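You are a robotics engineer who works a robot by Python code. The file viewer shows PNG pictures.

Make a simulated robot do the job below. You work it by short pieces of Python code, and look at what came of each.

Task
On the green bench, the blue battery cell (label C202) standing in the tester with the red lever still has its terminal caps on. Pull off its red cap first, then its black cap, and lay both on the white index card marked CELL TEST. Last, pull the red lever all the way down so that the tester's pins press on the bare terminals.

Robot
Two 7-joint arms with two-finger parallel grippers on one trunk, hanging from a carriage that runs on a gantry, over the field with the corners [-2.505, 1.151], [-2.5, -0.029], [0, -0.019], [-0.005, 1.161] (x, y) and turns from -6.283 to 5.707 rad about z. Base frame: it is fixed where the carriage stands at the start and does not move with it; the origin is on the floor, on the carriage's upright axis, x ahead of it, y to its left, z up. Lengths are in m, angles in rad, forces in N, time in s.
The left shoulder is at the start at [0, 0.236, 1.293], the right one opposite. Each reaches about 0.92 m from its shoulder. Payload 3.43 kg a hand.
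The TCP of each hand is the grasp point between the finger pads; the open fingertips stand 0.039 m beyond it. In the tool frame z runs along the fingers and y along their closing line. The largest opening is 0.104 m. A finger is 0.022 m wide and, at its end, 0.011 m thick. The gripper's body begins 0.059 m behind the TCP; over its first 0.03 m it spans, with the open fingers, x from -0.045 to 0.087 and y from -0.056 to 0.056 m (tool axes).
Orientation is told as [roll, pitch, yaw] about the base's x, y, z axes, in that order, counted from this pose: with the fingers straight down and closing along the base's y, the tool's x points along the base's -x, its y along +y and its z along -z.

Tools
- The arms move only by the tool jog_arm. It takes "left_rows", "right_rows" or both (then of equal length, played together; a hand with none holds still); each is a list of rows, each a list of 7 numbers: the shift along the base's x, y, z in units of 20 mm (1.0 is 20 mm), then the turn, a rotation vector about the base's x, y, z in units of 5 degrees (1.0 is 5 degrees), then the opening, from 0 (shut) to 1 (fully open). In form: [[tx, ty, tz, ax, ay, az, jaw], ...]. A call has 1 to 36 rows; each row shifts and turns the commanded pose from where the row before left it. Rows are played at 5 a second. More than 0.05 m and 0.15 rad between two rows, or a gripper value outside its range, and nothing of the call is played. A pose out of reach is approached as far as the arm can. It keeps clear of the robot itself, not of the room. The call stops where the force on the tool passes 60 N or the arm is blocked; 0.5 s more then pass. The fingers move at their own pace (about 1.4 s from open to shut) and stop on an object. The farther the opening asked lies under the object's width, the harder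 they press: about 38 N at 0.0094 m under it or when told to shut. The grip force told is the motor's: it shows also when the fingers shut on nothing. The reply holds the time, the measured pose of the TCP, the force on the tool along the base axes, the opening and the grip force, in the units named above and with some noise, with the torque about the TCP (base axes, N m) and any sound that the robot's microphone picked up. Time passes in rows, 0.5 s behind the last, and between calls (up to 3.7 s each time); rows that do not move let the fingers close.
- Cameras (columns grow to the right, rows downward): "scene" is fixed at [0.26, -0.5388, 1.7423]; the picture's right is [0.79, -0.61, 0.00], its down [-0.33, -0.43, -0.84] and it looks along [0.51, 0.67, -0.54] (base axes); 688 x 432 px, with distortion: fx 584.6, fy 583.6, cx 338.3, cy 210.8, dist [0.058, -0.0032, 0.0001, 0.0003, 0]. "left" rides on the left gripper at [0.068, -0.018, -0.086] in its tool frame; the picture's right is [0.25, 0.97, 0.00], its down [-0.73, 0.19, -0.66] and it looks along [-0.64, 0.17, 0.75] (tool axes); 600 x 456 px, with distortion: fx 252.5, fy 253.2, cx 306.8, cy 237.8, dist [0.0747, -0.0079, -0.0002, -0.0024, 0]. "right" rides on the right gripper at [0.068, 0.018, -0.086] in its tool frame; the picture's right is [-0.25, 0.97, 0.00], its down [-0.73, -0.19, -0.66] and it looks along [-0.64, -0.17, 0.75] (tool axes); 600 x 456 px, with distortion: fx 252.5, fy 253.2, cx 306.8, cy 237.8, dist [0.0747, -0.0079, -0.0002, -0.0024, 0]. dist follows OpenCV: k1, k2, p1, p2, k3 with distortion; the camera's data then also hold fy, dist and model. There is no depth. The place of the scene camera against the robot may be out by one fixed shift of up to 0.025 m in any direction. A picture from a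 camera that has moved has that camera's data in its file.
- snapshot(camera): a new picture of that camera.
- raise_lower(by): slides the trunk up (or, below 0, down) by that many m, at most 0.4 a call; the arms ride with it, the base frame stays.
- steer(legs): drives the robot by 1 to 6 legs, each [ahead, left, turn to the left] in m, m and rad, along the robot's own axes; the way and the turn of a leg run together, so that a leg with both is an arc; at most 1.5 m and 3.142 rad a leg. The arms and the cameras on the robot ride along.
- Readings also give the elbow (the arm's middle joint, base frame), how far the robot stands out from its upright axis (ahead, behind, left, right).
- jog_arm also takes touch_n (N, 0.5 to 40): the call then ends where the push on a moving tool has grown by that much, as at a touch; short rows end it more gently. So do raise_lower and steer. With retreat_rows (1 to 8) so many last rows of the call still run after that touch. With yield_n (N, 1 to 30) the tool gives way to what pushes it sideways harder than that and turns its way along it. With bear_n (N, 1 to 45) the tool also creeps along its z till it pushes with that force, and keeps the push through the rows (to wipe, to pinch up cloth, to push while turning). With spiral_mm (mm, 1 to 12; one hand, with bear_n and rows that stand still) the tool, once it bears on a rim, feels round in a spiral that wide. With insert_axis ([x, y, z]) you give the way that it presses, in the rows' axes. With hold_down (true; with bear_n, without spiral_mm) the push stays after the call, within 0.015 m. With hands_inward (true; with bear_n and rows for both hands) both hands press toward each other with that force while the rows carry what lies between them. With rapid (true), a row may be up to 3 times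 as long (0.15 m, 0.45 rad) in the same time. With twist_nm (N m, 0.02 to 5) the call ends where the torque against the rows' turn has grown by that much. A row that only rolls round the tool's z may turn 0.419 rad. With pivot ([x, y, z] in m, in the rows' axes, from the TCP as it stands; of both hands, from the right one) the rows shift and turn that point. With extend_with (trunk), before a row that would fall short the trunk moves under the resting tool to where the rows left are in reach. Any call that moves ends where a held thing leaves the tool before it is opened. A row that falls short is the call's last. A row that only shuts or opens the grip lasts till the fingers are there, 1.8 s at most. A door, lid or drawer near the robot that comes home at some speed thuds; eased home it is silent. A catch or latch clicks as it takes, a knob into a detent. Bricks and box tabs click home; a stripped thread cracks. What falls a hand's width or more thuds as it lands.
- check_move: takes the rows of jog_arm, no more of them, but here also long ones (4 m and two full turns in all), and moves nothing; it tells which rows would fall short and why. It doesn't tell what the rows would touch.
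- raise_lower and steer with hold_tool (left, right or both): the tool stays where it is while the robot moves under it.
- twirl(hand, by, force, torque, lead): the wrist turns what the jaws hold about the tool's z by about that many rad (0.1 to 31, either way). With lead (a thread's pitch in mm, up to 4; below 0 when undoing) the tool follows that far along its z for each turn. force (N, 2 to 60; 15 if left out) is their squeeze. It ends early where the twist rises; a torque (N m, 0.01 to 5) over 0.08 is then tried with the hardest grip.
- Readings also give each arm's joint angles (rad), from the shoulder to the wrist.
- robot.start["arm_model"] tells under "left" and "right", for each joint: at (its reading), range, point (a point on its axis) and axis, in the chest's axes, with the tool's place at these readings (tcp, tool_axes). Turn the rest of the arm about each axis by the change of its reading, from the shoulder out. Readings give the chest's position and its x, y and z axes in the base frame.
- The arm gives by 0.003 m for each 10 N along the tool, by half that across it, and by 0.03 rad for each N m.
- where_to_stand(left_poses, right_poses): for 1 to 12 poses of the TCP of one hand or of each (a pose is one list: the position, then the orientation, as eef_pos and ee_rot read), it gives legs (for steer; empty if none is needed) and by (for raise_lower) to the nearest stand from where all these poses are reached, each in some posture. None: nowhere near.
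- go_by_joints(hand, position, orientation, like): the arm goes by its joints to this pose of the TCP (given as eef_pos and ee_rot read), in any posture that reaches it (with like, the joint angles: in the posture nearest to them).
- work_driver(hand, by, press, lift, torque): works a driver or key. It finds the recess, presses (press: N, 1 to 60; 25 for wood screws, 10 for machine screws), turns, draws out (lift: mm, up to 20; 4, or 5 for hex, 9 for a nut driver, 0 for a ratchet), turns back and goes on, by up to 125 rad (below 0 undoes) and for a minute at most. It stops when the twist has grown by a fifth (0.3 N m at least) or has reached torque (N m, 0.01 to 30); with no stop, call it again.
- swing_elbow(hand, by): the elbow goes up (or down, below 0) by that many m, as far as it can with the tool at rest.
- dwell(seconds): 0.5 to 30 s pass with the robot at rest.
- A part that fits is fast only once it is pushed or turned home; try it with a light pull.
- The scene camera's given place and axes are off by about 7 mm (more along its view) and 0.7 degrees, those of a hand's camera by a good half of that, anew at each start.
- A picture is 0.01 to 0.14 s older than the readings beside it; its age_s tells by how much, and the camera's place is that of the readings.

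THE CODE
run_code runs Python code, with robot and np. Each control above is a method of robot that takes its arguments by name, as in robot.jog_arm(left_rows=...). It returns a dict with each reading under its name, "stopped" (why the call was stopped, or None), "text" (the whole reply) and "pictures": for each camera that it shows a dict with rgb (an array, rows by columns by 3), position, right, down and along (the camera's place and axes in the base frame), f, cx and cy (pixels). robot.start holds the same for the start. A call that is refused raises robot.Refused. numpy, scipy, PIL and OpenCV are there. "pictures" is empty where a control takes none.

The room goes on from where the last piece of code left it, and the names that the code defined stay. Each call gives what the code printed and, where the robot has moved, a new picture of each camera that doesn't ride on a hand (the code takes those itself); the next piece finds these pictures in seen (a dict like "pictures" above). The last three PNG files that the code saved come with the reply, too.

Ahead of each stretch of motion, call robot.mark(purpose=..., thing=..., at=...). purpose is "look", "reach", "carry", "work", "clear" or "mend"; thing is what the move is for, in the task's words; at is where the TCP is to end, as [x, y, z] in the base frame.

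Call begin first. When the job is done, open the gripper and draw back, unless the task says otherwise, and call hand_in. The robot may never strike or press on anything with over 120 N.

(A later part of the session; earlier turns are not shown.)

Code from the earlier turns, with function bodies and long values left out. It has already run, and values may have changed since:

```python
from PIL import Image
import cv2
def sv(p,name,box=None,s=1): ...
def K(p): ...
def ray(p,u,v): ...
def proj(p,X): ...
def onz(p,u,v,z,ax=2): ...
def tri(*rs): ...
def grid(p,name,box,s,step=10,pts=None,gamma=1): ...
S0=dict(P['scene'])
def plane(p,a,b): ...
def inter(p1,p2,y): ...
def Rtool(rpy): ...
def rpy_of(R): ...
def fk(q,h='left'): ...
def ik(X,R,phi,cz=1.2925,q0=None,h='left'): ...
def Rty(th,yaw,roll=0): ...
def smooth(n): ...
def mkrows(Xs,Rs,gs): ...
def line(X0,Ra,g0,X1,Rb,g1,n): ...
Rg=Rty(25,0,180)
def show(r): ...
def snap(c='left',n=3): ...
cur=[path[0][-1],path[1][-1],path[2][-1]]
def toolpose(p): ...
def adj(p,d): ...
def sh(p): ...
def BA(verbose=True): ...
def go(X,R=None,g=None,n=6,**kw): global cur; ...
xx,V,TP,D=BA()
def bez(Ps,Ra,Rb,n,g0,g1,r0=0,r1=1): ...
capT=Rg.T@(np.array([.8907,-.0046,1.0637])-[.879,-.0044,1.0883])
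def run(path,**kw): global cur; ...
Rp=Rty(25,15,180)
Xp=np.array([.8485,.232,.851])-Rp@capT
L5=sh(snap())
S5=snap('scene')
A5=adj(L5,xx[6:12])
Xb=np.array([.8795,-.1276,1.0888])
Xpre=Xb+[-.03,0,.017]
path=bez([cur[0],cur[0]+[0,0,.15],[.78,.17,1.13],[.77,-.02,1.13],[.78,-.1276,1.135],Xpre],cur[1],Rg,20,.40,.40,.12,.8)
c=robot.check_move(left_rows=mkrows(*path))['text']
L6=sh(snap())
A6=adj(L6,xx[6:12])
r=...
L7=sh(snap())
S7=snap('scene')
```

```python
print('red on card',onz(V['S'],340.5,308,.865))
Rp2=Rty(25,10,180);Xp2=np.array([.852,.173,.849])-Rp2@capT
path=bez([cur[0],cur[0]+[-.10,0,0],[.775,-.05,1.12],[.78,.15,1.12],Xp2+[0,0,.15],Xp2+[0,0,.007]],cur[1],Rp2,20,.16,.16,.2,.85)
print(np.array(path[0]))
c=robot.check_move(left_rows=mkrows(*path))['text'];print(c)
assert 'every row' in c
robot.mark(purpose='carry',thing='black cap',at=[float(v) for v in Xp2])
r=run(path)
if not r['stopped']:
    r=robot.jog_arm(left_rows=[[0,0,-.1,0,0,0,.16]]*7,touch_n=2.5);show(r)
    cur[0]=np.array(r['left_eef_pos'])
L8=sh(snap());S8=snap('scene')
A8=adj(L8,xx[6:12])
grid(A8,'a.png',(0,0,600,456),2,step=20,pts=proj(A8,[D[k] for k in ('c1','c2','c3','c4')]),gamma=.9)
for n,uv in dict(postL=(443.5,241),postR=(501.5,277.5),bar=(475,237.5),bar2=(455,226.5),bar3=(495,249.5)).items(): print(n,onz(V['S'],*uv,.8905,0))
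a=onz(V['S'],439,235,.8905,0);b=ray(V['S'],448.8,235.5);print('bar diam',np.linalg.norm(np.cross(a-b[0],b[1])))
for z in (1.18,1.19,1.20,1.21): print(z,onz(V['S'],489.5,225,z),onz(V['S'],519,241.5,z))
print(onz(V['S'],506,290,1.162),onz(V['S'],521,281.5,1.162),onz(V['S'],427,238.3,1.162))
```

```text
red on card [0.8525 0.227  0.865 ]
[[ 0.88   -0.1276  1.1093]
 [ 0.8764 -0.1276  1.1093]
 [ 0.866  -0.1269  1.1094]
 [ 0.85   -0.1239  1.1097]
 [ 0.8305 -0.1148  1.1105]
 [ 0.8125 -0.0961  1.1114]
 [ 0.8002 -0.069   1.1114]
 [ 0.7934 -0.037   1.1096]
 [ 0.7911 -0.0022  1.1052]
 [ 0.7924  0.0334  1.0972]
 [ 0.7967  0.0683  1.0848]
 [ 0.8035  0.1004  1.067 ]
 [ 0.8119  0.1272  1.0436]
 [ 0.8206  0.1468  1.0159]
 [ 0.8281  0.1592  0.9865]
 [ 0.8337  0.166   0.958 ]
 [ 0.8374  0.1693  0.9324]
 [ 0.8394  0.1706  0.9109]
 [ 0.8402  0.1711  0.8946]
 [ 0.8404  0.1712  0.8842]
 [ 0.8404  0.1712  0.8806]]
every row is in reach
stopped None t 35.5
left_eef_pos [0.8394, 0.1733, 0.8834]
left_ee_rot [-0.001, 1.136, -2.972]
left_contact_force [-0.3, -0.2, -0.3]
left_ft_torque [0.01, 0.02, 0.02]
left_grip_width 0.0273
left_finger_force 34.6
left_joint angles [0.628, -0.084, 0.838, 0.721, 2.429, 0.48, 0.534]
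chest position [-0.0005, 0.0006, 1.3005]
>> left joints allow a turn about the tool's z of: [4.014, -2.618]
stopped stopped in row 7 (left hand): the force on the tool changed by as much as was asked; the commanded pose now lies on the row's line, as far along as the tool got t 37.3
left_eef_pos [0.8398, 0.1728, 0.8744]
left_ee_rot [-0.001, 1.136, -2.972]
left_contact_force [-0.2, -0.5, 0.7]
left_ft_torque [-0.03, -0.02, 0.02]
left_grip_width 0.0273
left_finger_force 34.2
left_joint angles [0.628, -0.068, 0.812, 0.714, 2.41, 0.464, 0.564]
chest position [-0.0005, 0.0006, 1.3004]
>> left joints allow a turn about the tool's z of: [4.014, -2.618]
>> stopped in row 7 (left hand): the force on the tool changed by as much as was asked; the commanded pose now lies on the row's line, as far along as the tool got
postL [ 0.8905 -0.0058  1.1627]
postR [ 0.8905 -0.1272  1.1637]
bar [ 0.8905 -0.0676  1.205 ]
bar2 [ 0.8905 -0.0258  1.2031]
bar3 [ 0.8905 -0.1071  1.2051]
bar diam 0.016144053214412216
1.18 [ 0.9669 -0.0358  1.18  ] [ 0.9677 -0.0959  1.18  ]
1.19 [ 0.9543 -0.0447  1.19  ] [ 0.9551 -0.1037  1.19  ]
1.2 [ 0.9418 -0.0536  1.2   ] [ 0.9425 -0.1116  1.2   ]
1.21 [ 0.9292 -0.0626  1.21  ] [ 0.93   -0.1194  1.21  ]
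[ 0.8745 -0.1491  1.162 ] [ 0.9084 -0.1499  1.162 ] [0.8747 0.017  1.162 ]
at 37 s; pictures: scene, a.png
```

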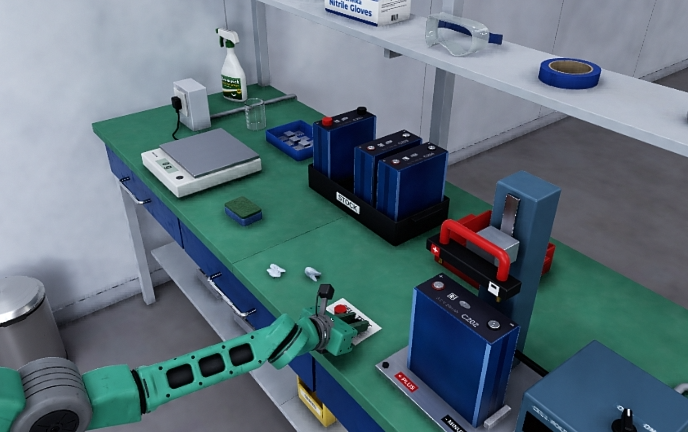

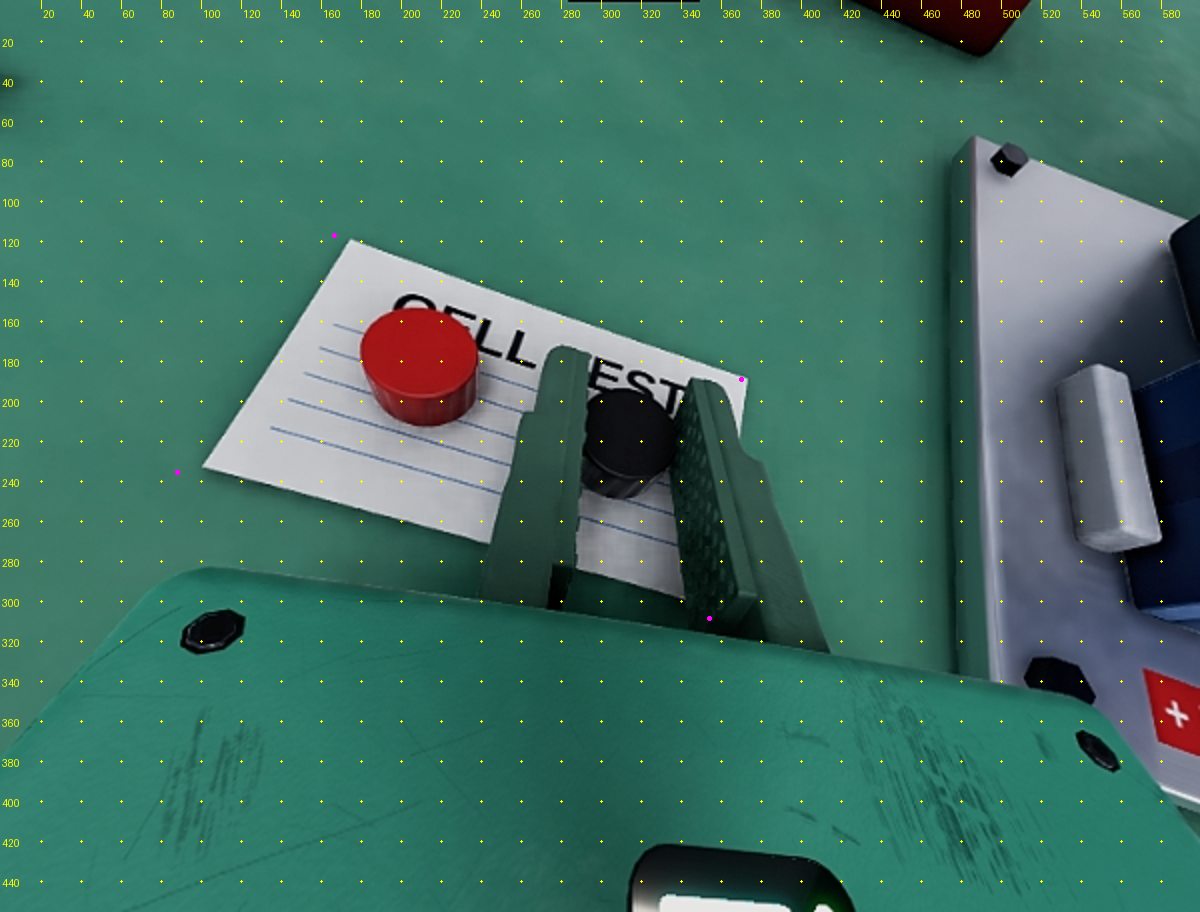

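```python
Rl=Rty(12,0,90);print(Rl)
bar=np.array([.8905,-.066,1.204]);Xl=bar-Rl[:,2]*.008;Xlp=Xl-Rl[:,2]*.05
path=bez([cur[0],cur[0]+[0,0,.15],[.78,.16,1.15],[.76,.0,1.23],[.77,-.066,1.228],Xlp],cur[1],Rl,22,.40,.35,.15,.92)
q=np.array(r['left_joint angles'])
for X,R in list(zip(*path[:2]))[::2]:
    q,e=ik(X,R,-.709,1.30,q0=q);print(X,q,round(e,4))
rows=mkrows(*path)
c=robot.check_move(left_rows=rows+[[2.45,0,-.52,0,0,0,.35],[0,0,-1.5,0,0,0,.1],[0,0,-1.5,0,0,0,.1]])['text'];print(c)
assert 'every row' in c
robot.mark(purpose='clear',thing='black cap',at=[float(v) for v in cur[0]])
r=robot.jog_arm(left_rows=[[0,0,0,0,0,0,.40]]);show(r);cur[2]=.40
assert r['left_grip_width']>.038
robot.mark(purpose='reach',thing='red lever',at=[float(v) for v in Xl])
r=run(path)
L9=sh(snap());S9=snap('scene')
A9=adj(L9,xx[6:12]);print(toolpose(L9))
grid(A9,'a.png',(0,0,600,456),2,step=20,pts=proj(A9,[bar+[0,y,0] for y in np.arange(-.06,.05,.01)]+[D['pinR'],D['minus']]),gamma=.8)
grid(S9,'b.png',(300,170,570,370),4.4,step=20,gamma=.8)
```

```text
[[-0.      0.2079  0.9781]
 [ 1.      0.      0.    ]
 [-0.      0.9781 -0.2079]]
[0.8398 0.1728 0.8744] [ 0.6282 -0.0656  0.8086  0.7145  2.4028  0.4688  0.5717] 0.0
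[0.8397 0.1728 0.8861] [ 0.6281 -0.0868  0.8447  0.7249  2.4289  0.4931  0.5299] 0.0
[0.8379 0.1721 0.9181] [ 0.6265 -0.1411  0.9321  0.7624  2.4827  0.5642  0.4304] 0.0
[0.832  0.1684 0.9656] [ 0.6233 -0.2144  1.0368  0.8379  2.5517  0.6678  0.3598] 0.0
[0.8209 0.1571 1.0226] [ 0.6165 -0.2909  1.1261  0.9547  2.6361  0.7758  0.4439] 0.0
[0.8059 0.1331 1.0822] [ 0.5802 -0.3465  1.1962  1.0712  2.6473  0.8872  0.627 ] 0.0
[0.7912 0.0948 1.1366] [ 0.5055 -0.3587  1.2355  1.1589  2.5866  0.9814  0.8921] 0.0
[0.7813 0.046  1.1798] [ 0.4014 -0.3099  1.2342  1.1943  2.4732  1.0488  1.2002] 0.0
[ 0.7808 -0.0056  1.2085] [ 0.295  -0.2007  1.1927  1.1656  2.3426  1.0822  1.5096] 0.0
[ 0.7957 -0.0488  1.2205] [ 0.2241 -0.0455  1.1082  1.0825  2.2409  1.0676  1.7866] 0.0
[ 0.8223 -0.065   1.2182] [0.2201 0.0885 1.0392 0.9769 2.2275 1.0277 1.8483] 0.0
[ 0.8338 -0.066   1.2161] [0.2286 0.1331 1.0141 0.9396 2.2346 1.0054 1.8611] 0.0
every row is in reach
stopped None t 38.1
left_eef_pos [0.8399, 0.1729, 0.8745]
left_ee_rot [-0.001, 1.136, -2.972]
left_contact_force [0.5, 0.4, 0.8]
left_ft_torque [0.02, 0.01, -0.01]
left_grip_width 0.042
left_finger_force 0.1
left_joint angles [0.628, -0.068, 0.812, 0.714, 2.41, 0.464, 0.565]
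chest position [-0.0005, 0.0006, 1.3005]
>> left_mean force: [0.02, -0.33, 0.21]
>> right_mean force: [-0.1, -0.12, 0.05]
>> left joints allow a turn about the tool's z of: [4.014, -2.618]
stopped None t 43.0
left_eef_pos [0.8341, -0.067, 1.2166]
left_ee_rot [1.36, 0.003, -1.567]
left_contact_force [-0.3, -0.1, -0.5]
left_ft_torque [-0.01, 0.0, 0.0]
left_grip_width 0.0358
left_finger_force 0.1
left_joint angles [0.227, 0.136, 1.018, 0.929, 2.227, 1.009, 1.864]
chest position [-0.0008, -0.0003, 1.301]
>> left joints allow a turn about the tool's z of: [5.061, -1.222]
(array([ 0.835 , -0.0679,  1.2161]), array([[-0.0042,  0.2125,  0.9771],
       [ 1.    , -0.0048,  0.0054],
       [ 0.0058,  0.9771, -0.2125]]))
at 43 s; pictures: scene, a.png, b.png
```

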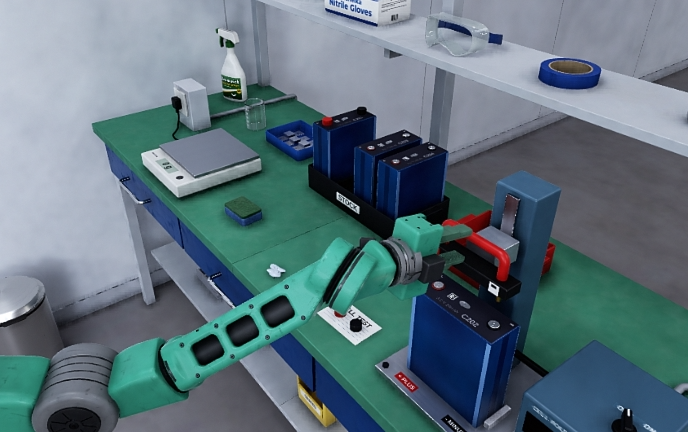

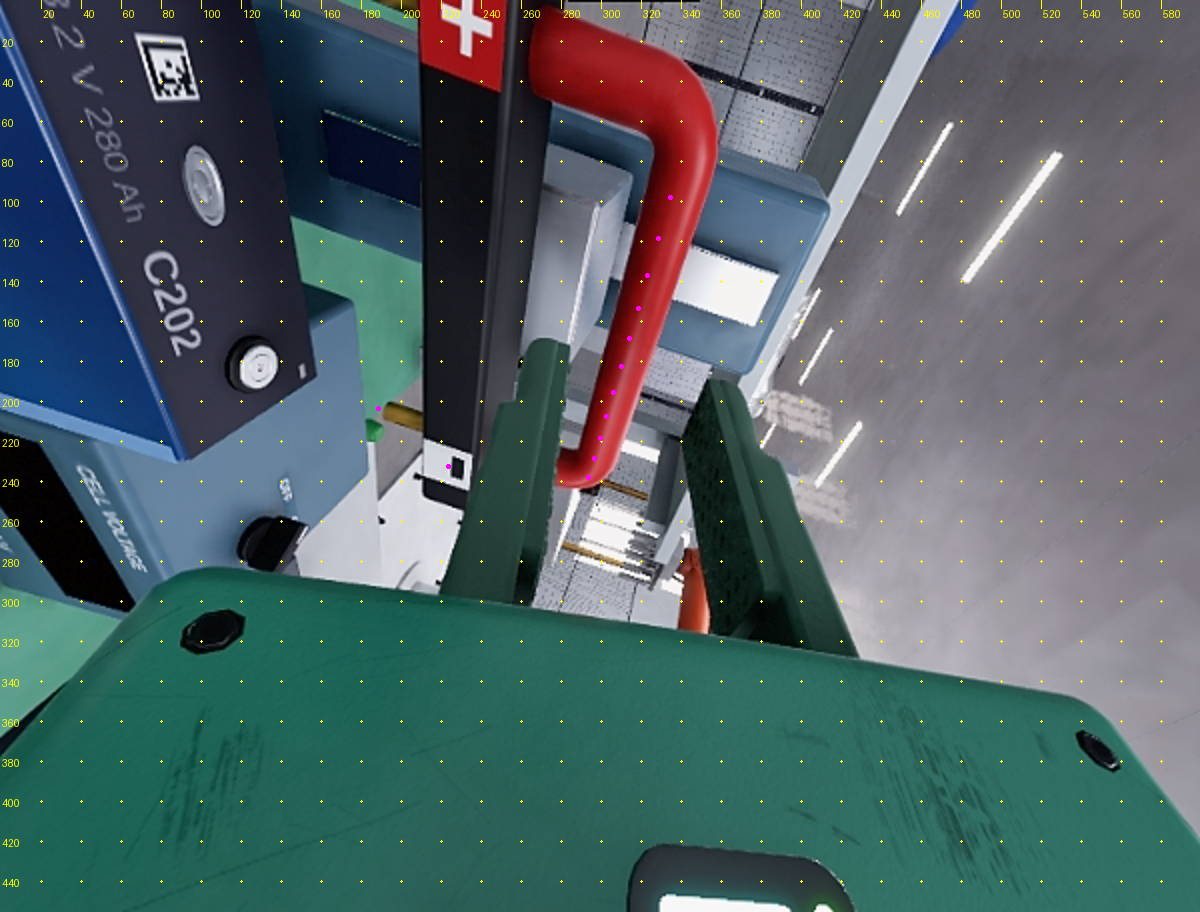

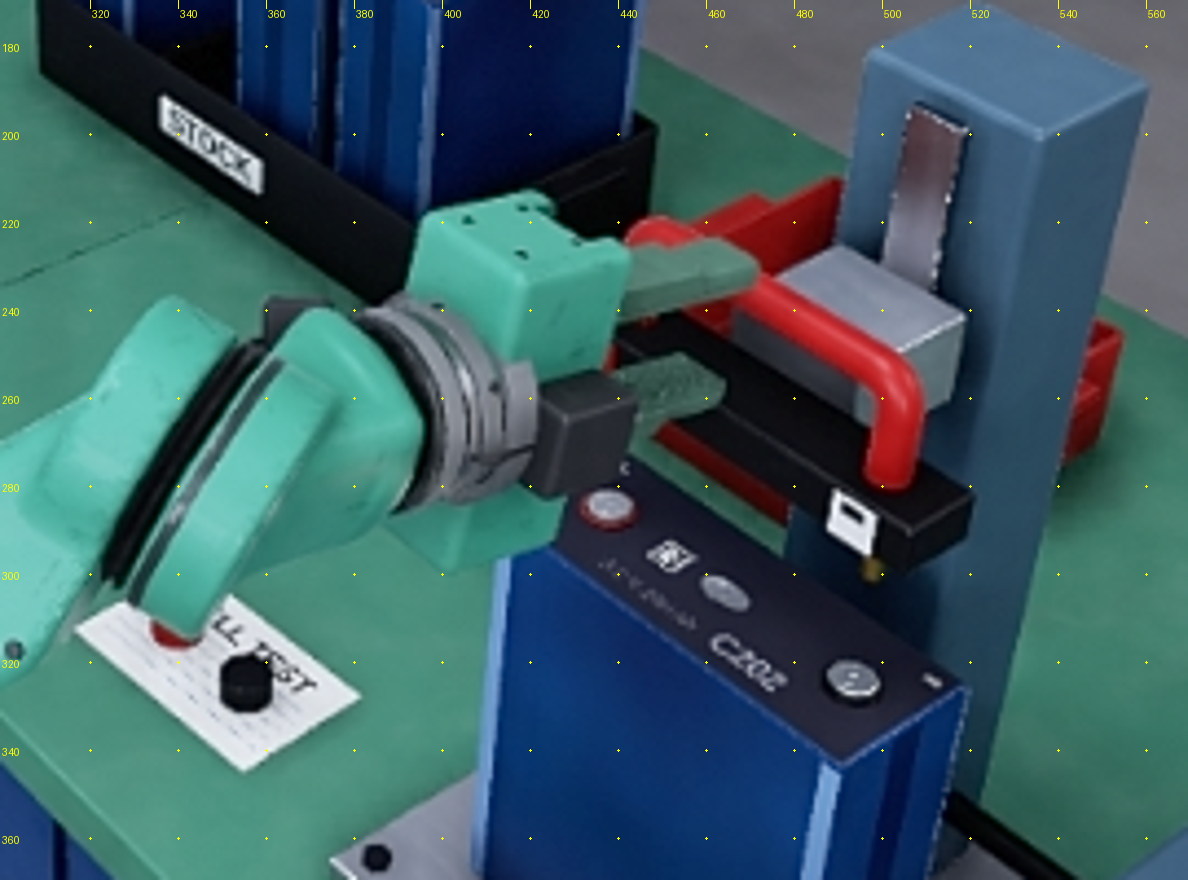

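```python
Xl2=Xl+[0,0,.002]
r=go(Xl2,n=6,touch_n=6)
assert not r['stopped']
robot.mark(purpose='work',thing='red lever',at=[float(v) for v in Xl2+[0,0,-.052]])
r=robot.jog_arm(left_rows=[[0,0,0,0,0,0,.08]]);show(r);cur[2]=.08
assert .01<r['left_grip_width']<.022
dz=[-.1,-.2]+[-.25]*8+[-.15,-.1,-.1,-.1,-.1,-.1,-.1]
r=robot.jog_arm(left_rows=[[0,0,d,0,0,0,.08] for d in dz],touch_n=25);show(r)
cur[0]=np.array(r['left_eef_pos'])
L10=sh(snap());S10=snap('scene')
grid(L10,'a.png',(0,0,600,456),2,step=20,gamma=.7)
grid(S10,'b.png',(400,190,570,360),6.5,step=20,gamma=.7)
```

```text
stopped None t 45.6
left_eef_pos [0.8824, -0.0657, 1.2056]
left_ee_rot [1.36, 0.003, -1.567]
left_contact_force [0.9, 0.2, 0.0]
left_ft_torque [0.0, -0.02, 0.0]
left_grip_width 0.0358
left_finger_force 0.1
left_joint angles [0.265, 0.326, 0.897, 0.784, 2.257, 0.909, 1.918]
chest position [-0.0008, -0.0003, 1.301]
>> left joints allow a turn about the tool's z of: [5.236, -1.047]
stopped None t 47.2
left_eef_pos [0.8824, -0.0655, 1.204]
left_ee_rot [1.356, 0.007, -1.566]
left_contact_force [1.8, 0.5, -2.2]
left_ft_torque [0.08, 0.02, -0.16]
left_grip_width 0.0157
left_finger_force 28.8
left_joint angles [0.265, 0.326, 0.895, 0.78, 2.257, 0.911, 1.916]
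chest position [-0.0009, -0.0001, 1.3009]
>> left_mean force: [0.89, 0.09, -0.4]
>> right_mean force: [0.12, -0.16, 0.12]
>> left joints allow a turn about the tool's z of: [5.236, -1.047]
stopped None t 51.0
left_eef_pos [0.8813, -0.0661, 1.1579]
left_ee_rot [1.372, 0.007, -1.567]
left_contact_force [-0.4, 2.1, 7.4]
left_ft_torque [0.19, -0.11, 0.34]
left_grip_width 0.0157
left_finger_force 29.1
left_joint angles [0.265, 0.281, 0.826, 0.812, 2.211, 0.817, 2.033]
chest position [0.0003, 0.0003, 1.3009]
>> left joints allow a turn about the tool's z of: [5.411, -1.047]
at 51 s; pictures: scene, a.png, b.png
```

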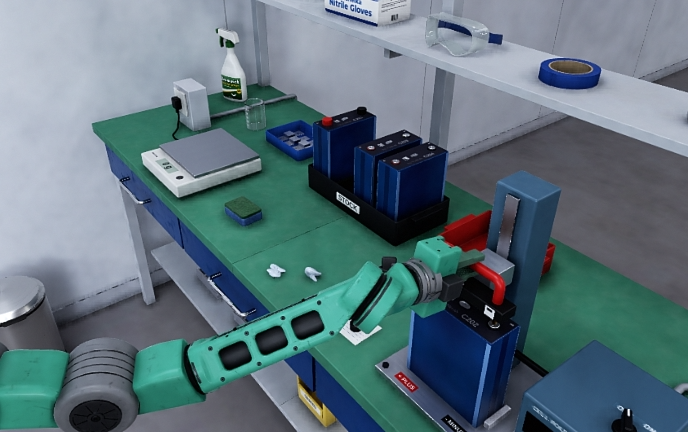

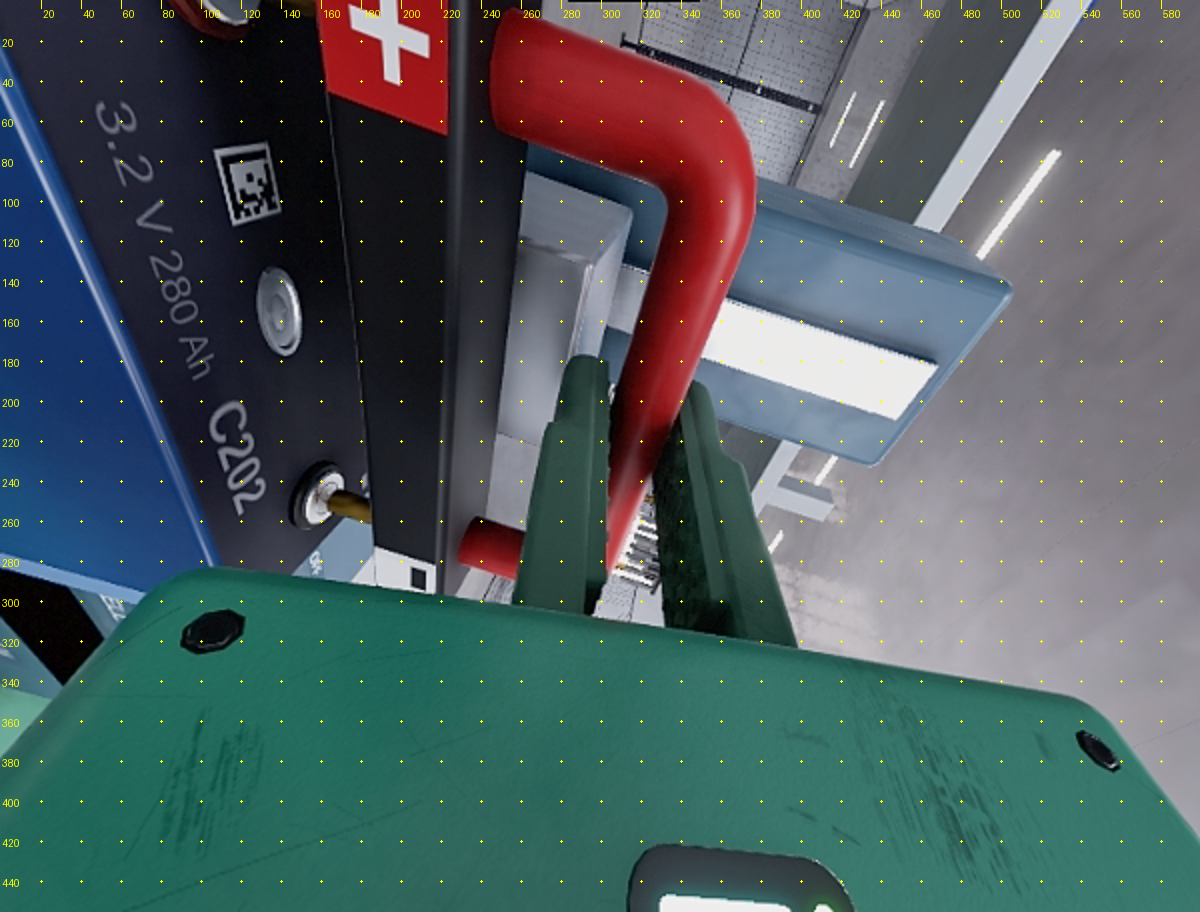

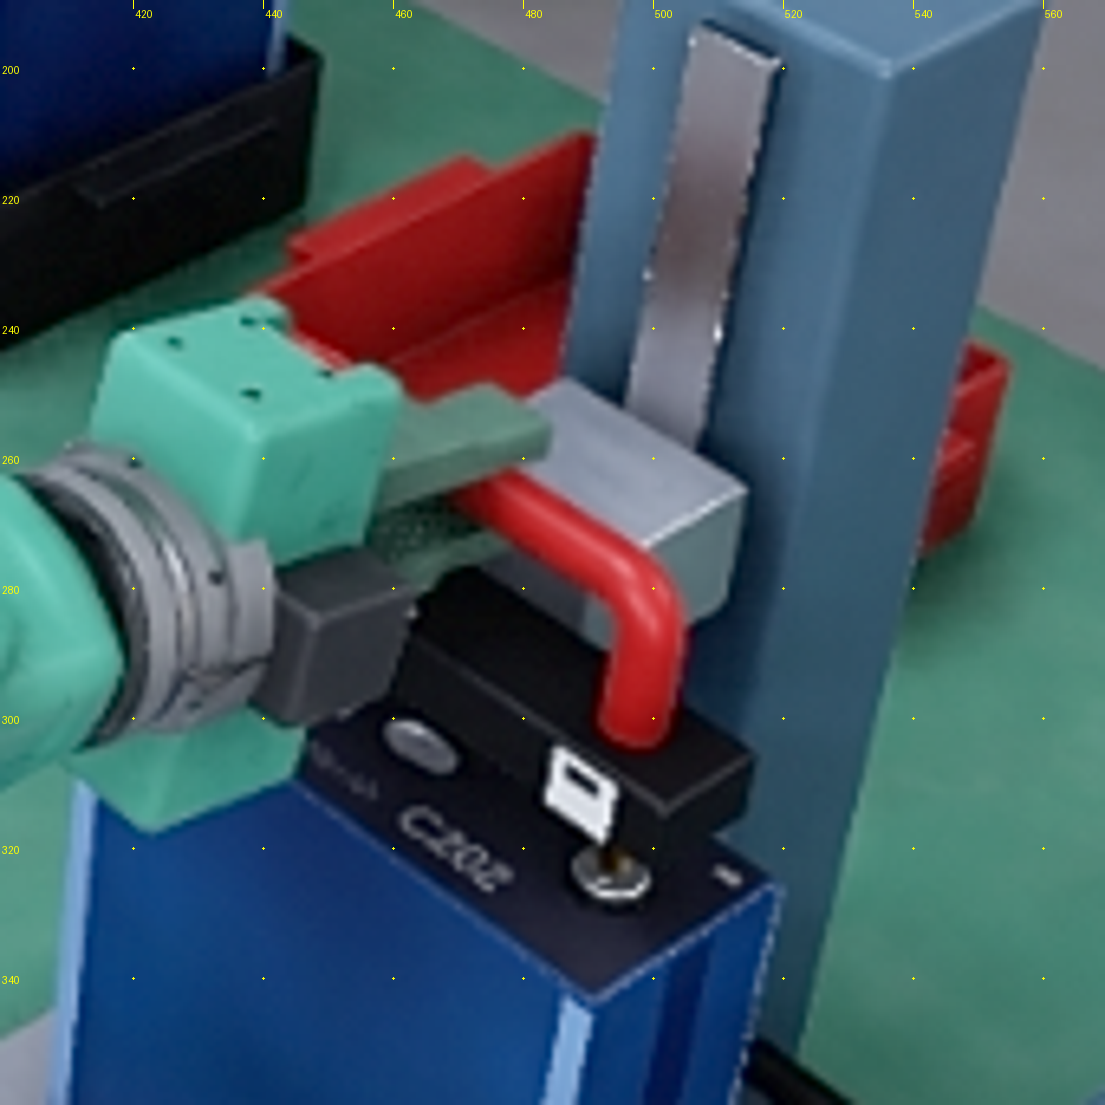

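```python
r=robot.jog_arm(left_rows=[[0,0,-.1,0,0,0,.08]]*12,touch_n=20);show(r)
cur[0]=np.array(r['left_eef_pos'])
L11=sh(snap());S11=snap('scene')
grid(L11,'a.png',(0,0,600,456),2,step=20,gamma=.7)
grid(S11,'b.png',(420,230,640,432),5.5,step=20,gamma=.7)
a=np.hstack([L10['rgb'][210:300,120:230],L11['rgb'][210:300,120:230]])
Image.fromarray((255*(a/255.)**.6).astype(np.uint8)).resize((1320,540),Image.BICUBIC).save('c.png')
```

```text
stopped stopped in row 12 (left hand): the force on the tool changed by as much as was asked; the commanded pose now lies on the row's line, as far along as the tool got t 54.1
left_eef_pos [0.8815, -0.0648, 1.151]
left_ee_rot [1.4, 0.005, -1.568]
left_contact_force [3.6, 1.4, 0.7]
left_ft_torque [0.05, 0.06, 0.14]
left_grip_width 0.0157
left_finger_force 28.8
left_joint angles [0.265, 0.274, 0.798, 0.831, 2.182, 0.777, 2.084]
chest position [0.0002, 0.0001, 1.3005]
>> left joints allow a turn about the tool's z of: [5.411, -0.873]
>> stopped in row 12 (left hand): the force on the tool changed by as much as was asked; the commanded pose now lies on the row's line, as far along as the tool got
at 54 s; pictures: scene, a.png, b.png, c.png
```

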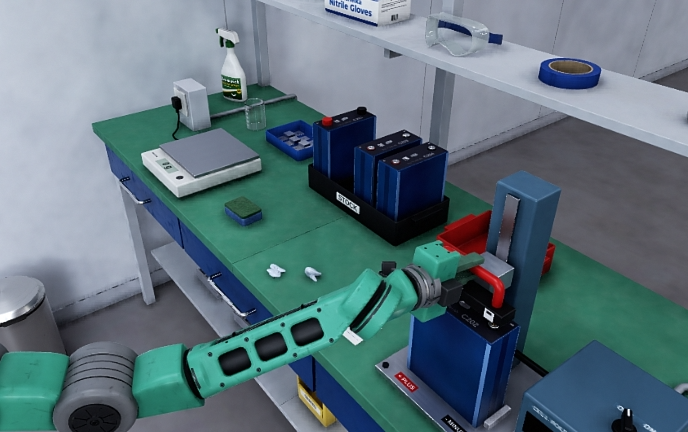

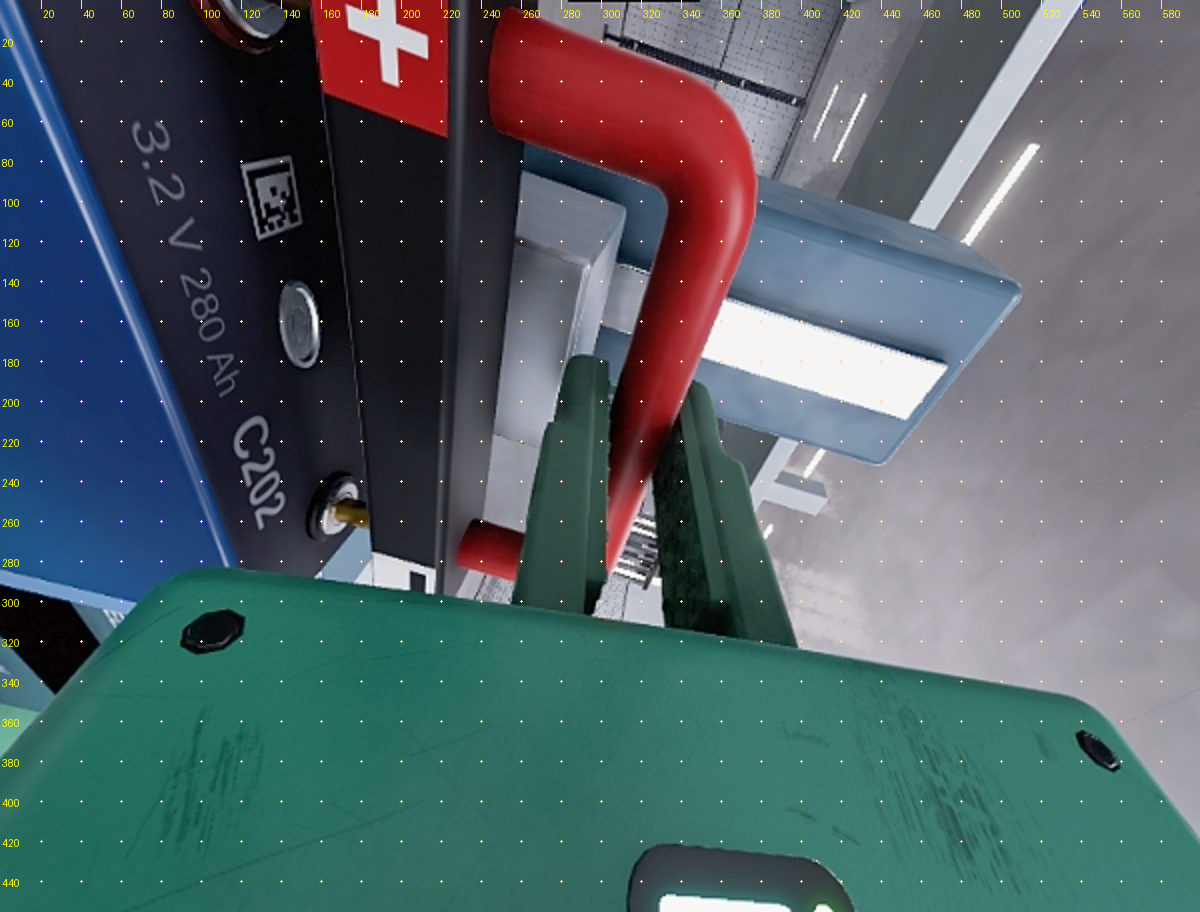

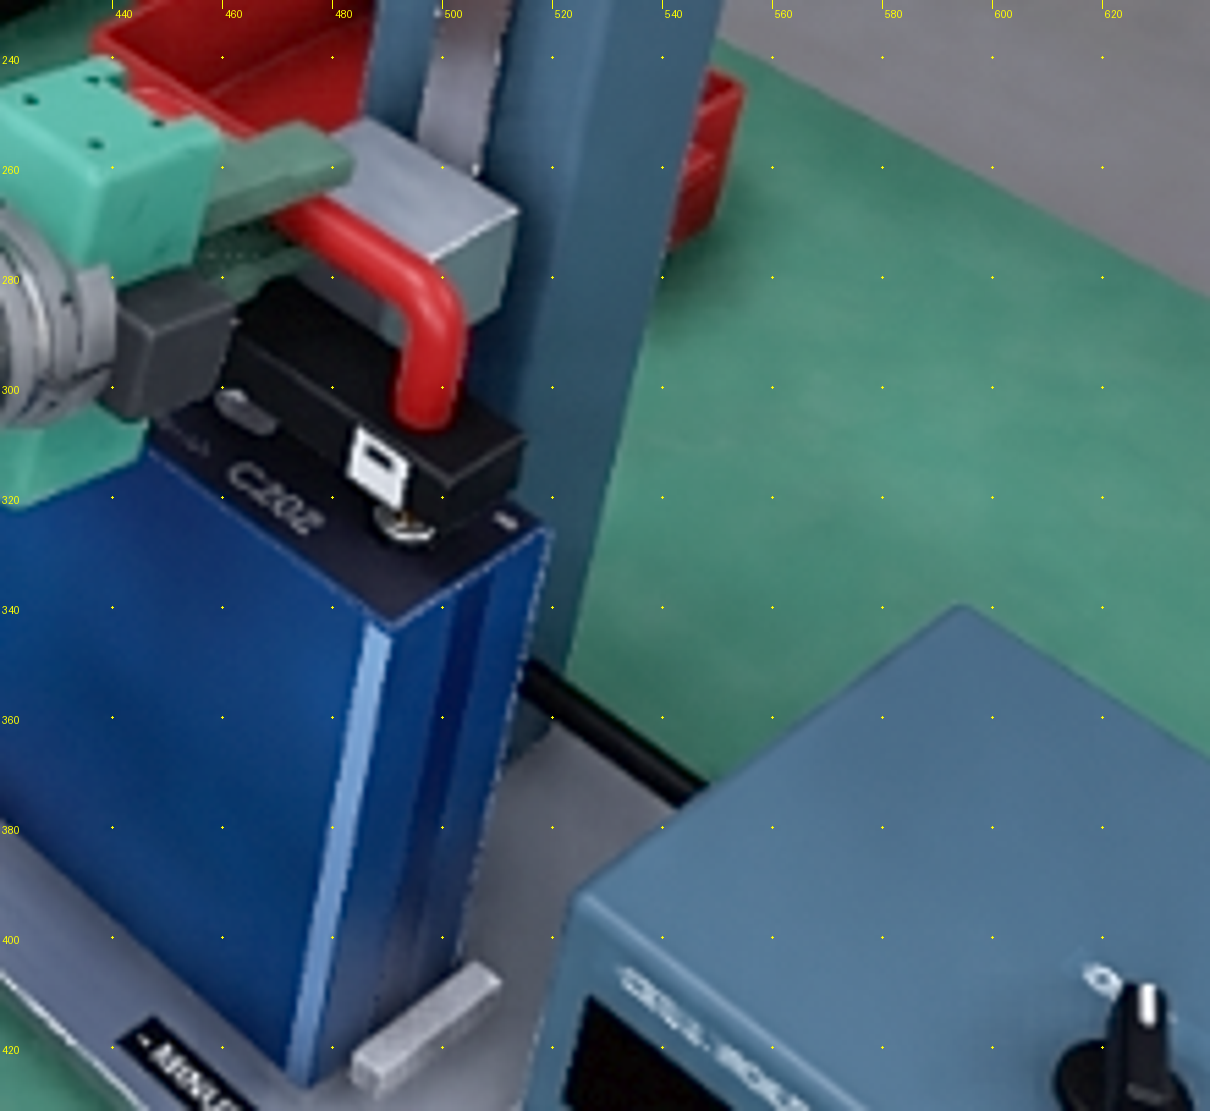

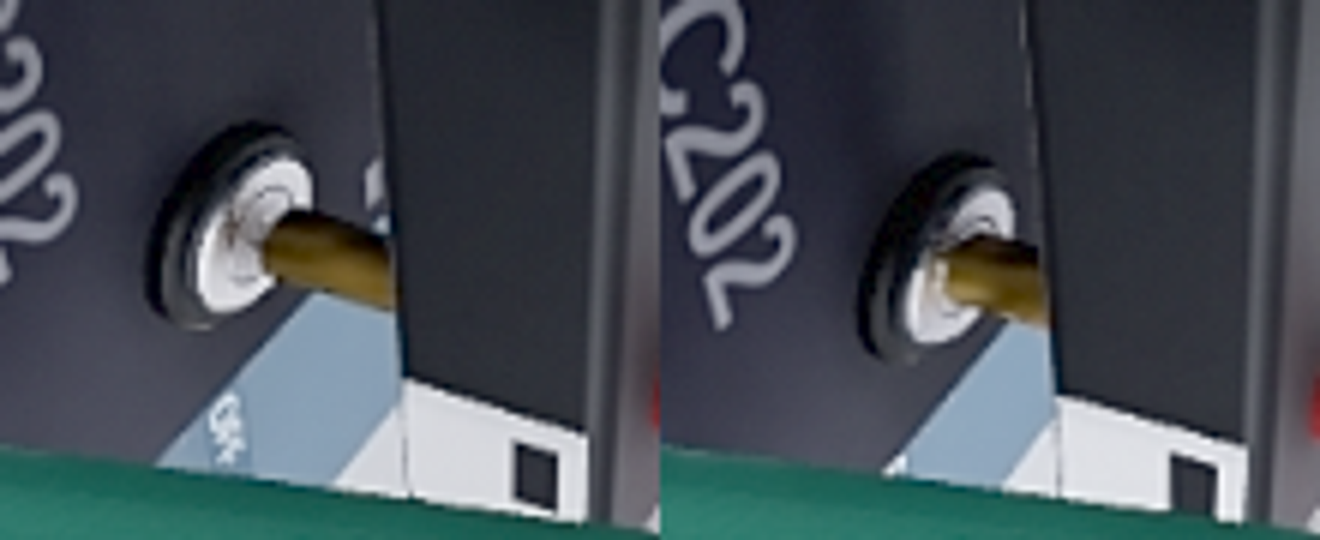

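```python
def lever_z(p,guess):
    u,v=guess;a=p['rgb'][v-11:v+11,u-8:u+9].astype(float).min(2)
    t=S0['rgb'][280:294,486:500].astype(np.float32).min(2)
    A=cv2.resize(p['rgb'][v-14:v+14,u-14:u+14].astype(np.float32).min(2),None,fx=10,fy=10,interpolation=cv2.INTER_CUBIC)
    Tm=cv2.resize(t,None,fx=10,fy=10,interpolation=cv2.INTER_CUBIC)
    _,m,_,loc=cv2.minMaxLoc(cv2.matchTemplate(A,Tm,cv2.TM_CCOEFF_NORMED))
    uu=u-14+loc[0]/10+7.2;vv=v-14+loc[1]/10+6
    return (round(uu,1),round(vv,1)),onz(V['S'],uu,vv,.873,0),round(m,2)
print(lever_z(S0,(493,287)),lever_z(S10,(489,310)),lever_z(S11,(488,313)),sep='\n')
r=robot.jog_arm(left_rows=[[0,0,-.15,0,0,0,.08]]*5+[[0,0,-.1,0,0,0,.08]]*5+[[0,0,0,0,0,0,.08]]*2,touch_n=40);show(r)
L12=sh(snap());S12=snap('scene')
print(lever_z(S12,(488,313)))
grid(S12,'b.png',(400,210,570,370),6,step=20,gamma=.7)
a=np.hstack([L11['rgb'][210:300,120:230],L12['rgb'][210:300,120:230]])
Image.fromarray((255*(a/255.)**.6).astype(np.uint8)).resize((1320,540),Image.BICUBIC).save('c.png')
```

```text
((493.2, 286.0), array([ 0.873 , -0.1273,  1.1558]), 1.0)
((489.0, 309.4), array([ 0.873 , -0.1275,  1.1084]), 0.97)
((488.4, 312.5), array([ 0.873 , -0.1274,  1.1018]), 0.97)
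stopped None t 56.8
left_eef_pos [0.8817, -0.0648, 1.1505]
left_ee_rot [1.436, 0.005, -1.571]
left_contact_force [-4.3, 3.4, 25.0]
left_ft_torque [0.22, -0.08, 0.07]
left_grip_width 0.0157
left_finger_force 28.7
left_joint angles [0.264, 0.264, 0.775, 0.852, 2.145, 0.737, 2.138]
chest position [0.0023, 0.0007, 1.3009]
>> left_mean force: [-4.71, 3.76, 24.66]
>> right_mean force: [-0.13, 0.31, 0.26]
>> left joints allow a turn about the tool's z of: [5.585, -0.873]
((488.4, 312.5), array([ 0.873 , -0.1274,  1.1018]), 0.97)
at 57 s; pictures: scene, b.png, c.png
```

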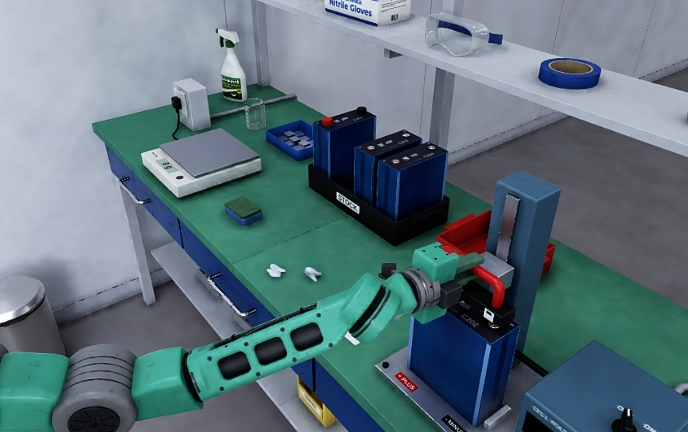

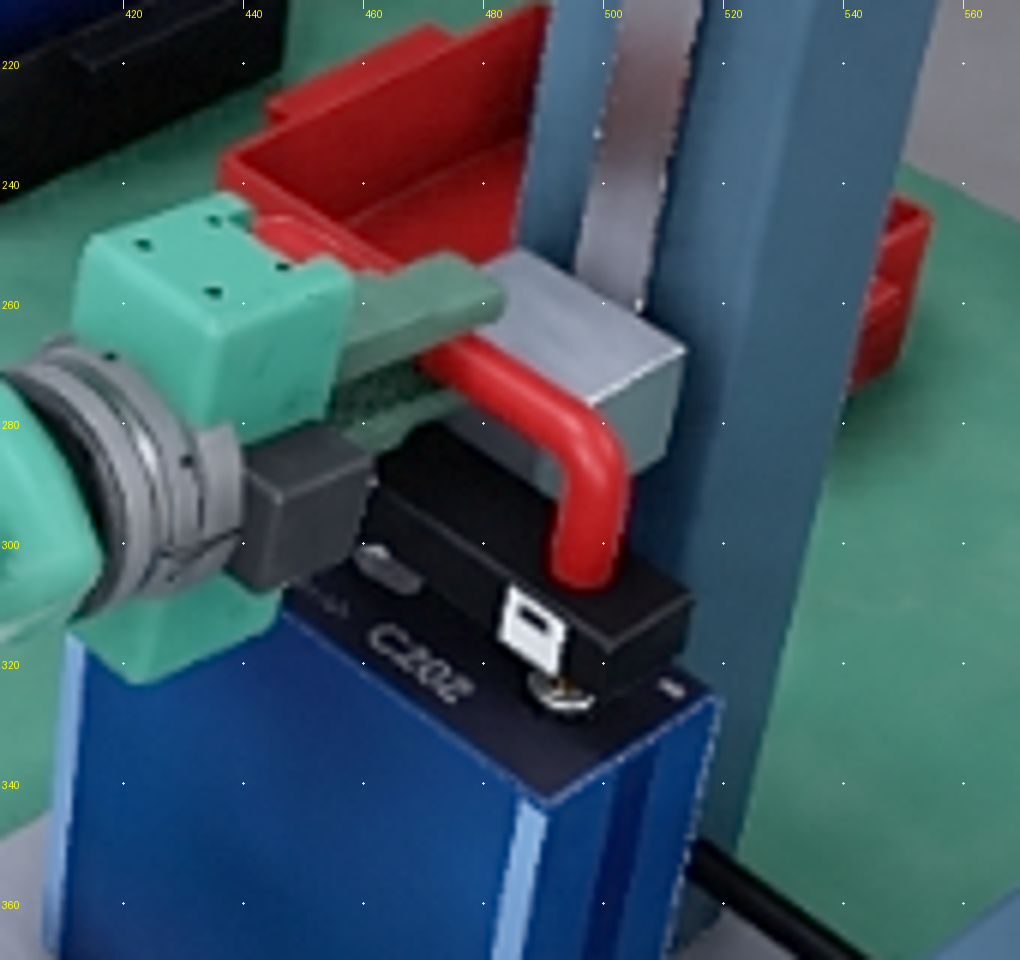

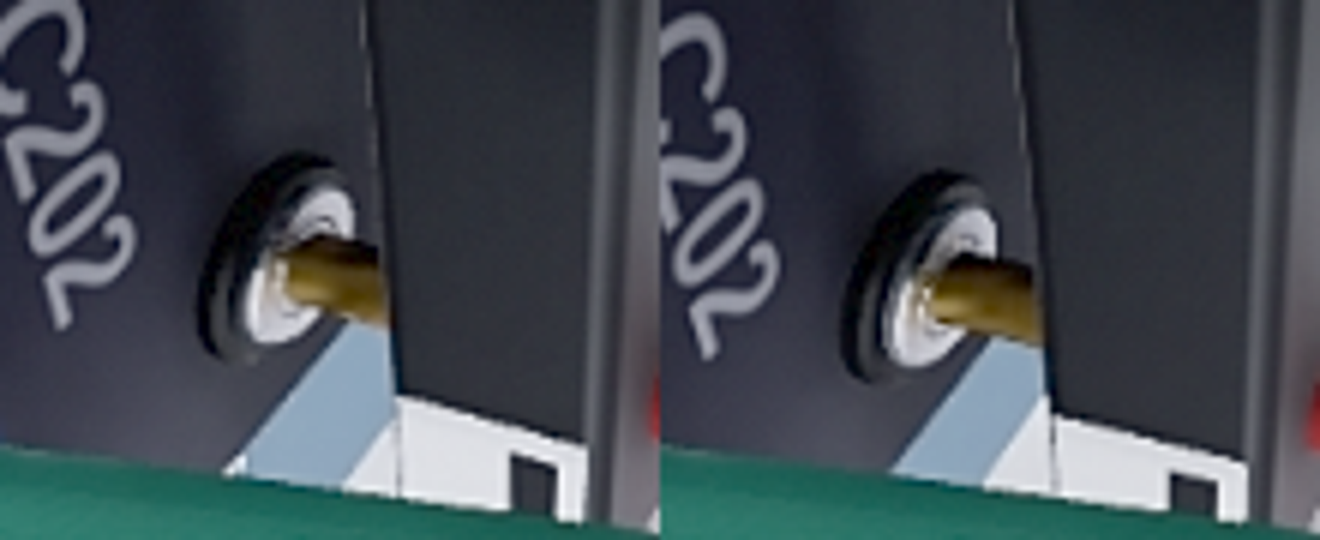

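```python
robot.mark(purpose='clear',thing='red lever',at=[0.70,-0.03,1.18])
r=robot.jog_arm(left_rows=[[0,0,.2,0,0,0,.08]]*3);show(r)
print(lever_z(snap('scene'),(488,313)))
```

```text
stopped None t 57.6
left_eef_pos [0.8817, -0.0648, 1.1507]
left_ee_rot [1.428, 0.006, -1.57]
left_contact_force [-0.2, 1.7, 11.4]
left_ft_torque [0.14, -0.3, -0.01]
left_grip_width 0.0157
left_finger_force 29.2
left_joint angles [0.264, 0.269, 0.778, 0.848, 2.152, 0.747, 2.124]
chest position [0.0008, 0.0005, 1.3001]
>> left joints allow a turn about the tool's z of: [5.411, -0.873]
((488.4, 312.5), array([ 0.873 , -0.1274,  1.1018]), 0.97)
at 58 s; pictures: scene
```

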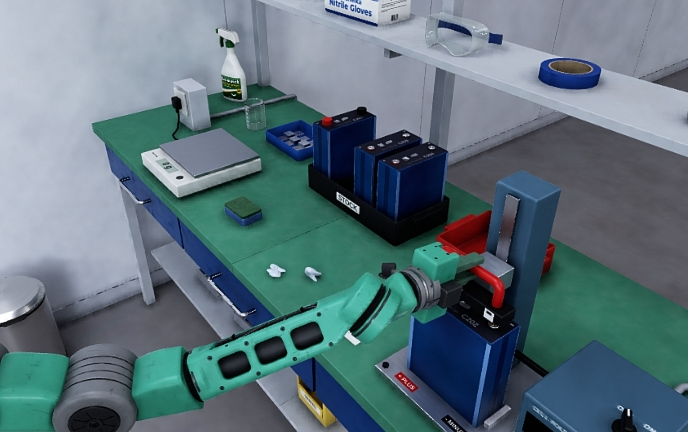

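```python
r=robot.jog_arm(left_rows=[[0,0,.25,0,0,0,.08],[0,0,.2,0,0,0,.08],[0,0,.15,0,0,0,.34],[0,0,0,0,0,0,.34]]);show(r)
print(lever_z(snap('scene'),(488,313)))
L13=snap();grid(L13,'a.png',(100,80,450,350),3.2,step=20,gamma=.7)
```

```text
stopped None t 59.7
left_eef_pos [0.8786, -0.0661, 1.1471]
left_ee_rot [1.397, 0.004, -1.57]
left_contact_force [0.2, -0.6, -0.8]
left_ft_torque [0.0, -0.02, -0.03]
left_grip_width 0.0356
left_finger_force 0.0
left_joint angles [0.264, 0.267, 0.792, 0.841, 2.18, 0.778, 2.087]
chest position [-0.0003, -0.0011, 1.3015]
>> left joints allow a turn about the tool's z of: [5.411, -0.873]
((488.4, 312.5), array([ 0.873 , -0.1274,  1.1018]), 0.97)
at 60 s; pictures: scene, a.png
```

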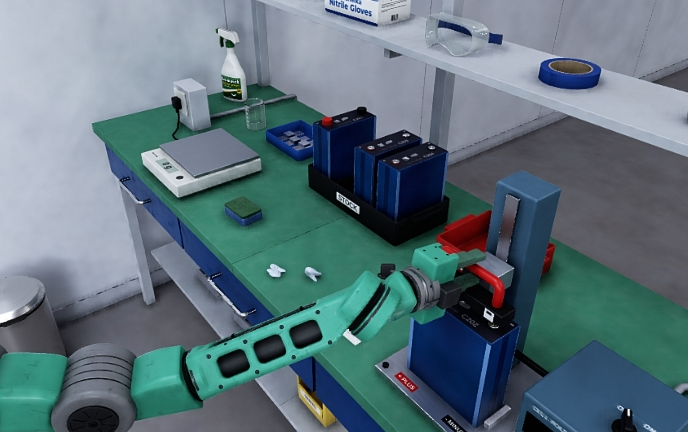

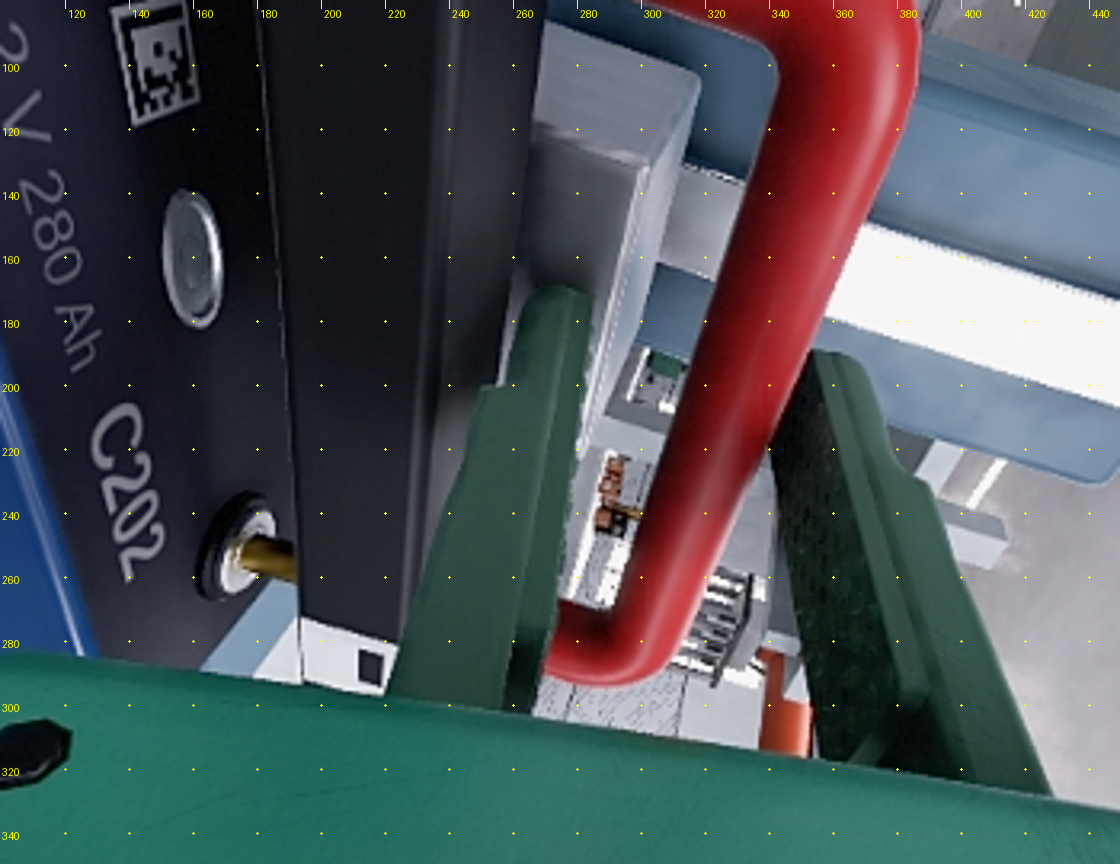

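```python
cur=[np.array(r['left_eef_pos']),Rtool(r['left_ee_rot']),.34]
Xe=np.array([.68,.08,1.20])
Xs,Rs,gs=bez([cur[0],cur[0]-cur[1][:,2]*.08,cur[0]-cur[1][:,2]*.15,Xe],cur[1],cur[1],12,.34,1.,.25,1)
c=robot.check_move(left_rows=mkrows(Xs,Rs,gs))['text'];print(c)
assert 'every row' in c
robot.mark(purpose='clear',thing='red lever',at=[float(v) for v in Xe])
r=run((Xs,Rs,gs))
SF=snap('scene');print(lever_z(SF,(488,313)))
sv(SF,'a.png',(290,160,580,432),4.2)
LF=snap();sv(LF,'b.png',None,1.8)
```

```text
every row is in reach
stopped None t 62.6
left_eef_pos [0.6836, 0.0794, 1.1996]
left_ee_rot [1.396, 0.003, -1.564]
left_contact_force [-0.6, -0.1, -0.8]
left_ft_torque [-0.01, 0.01, 0.0]
left_grip_width 0.1017
left_finger_force 0.0
left_joint angles [0.4, -0.627, 1.096, 1.754, 2.457, 1.026, 1.62]
chest position [0.0005, -0.0003, 1.2957]
>> left joints allow a turn about the tool's z of: [4.712, -1.396]
((488.4, 312.5), array([ 0.873 , -0.1274,  1.1018]), 0.97)
at 63 s; pictures: scene, a.png, b.png
```

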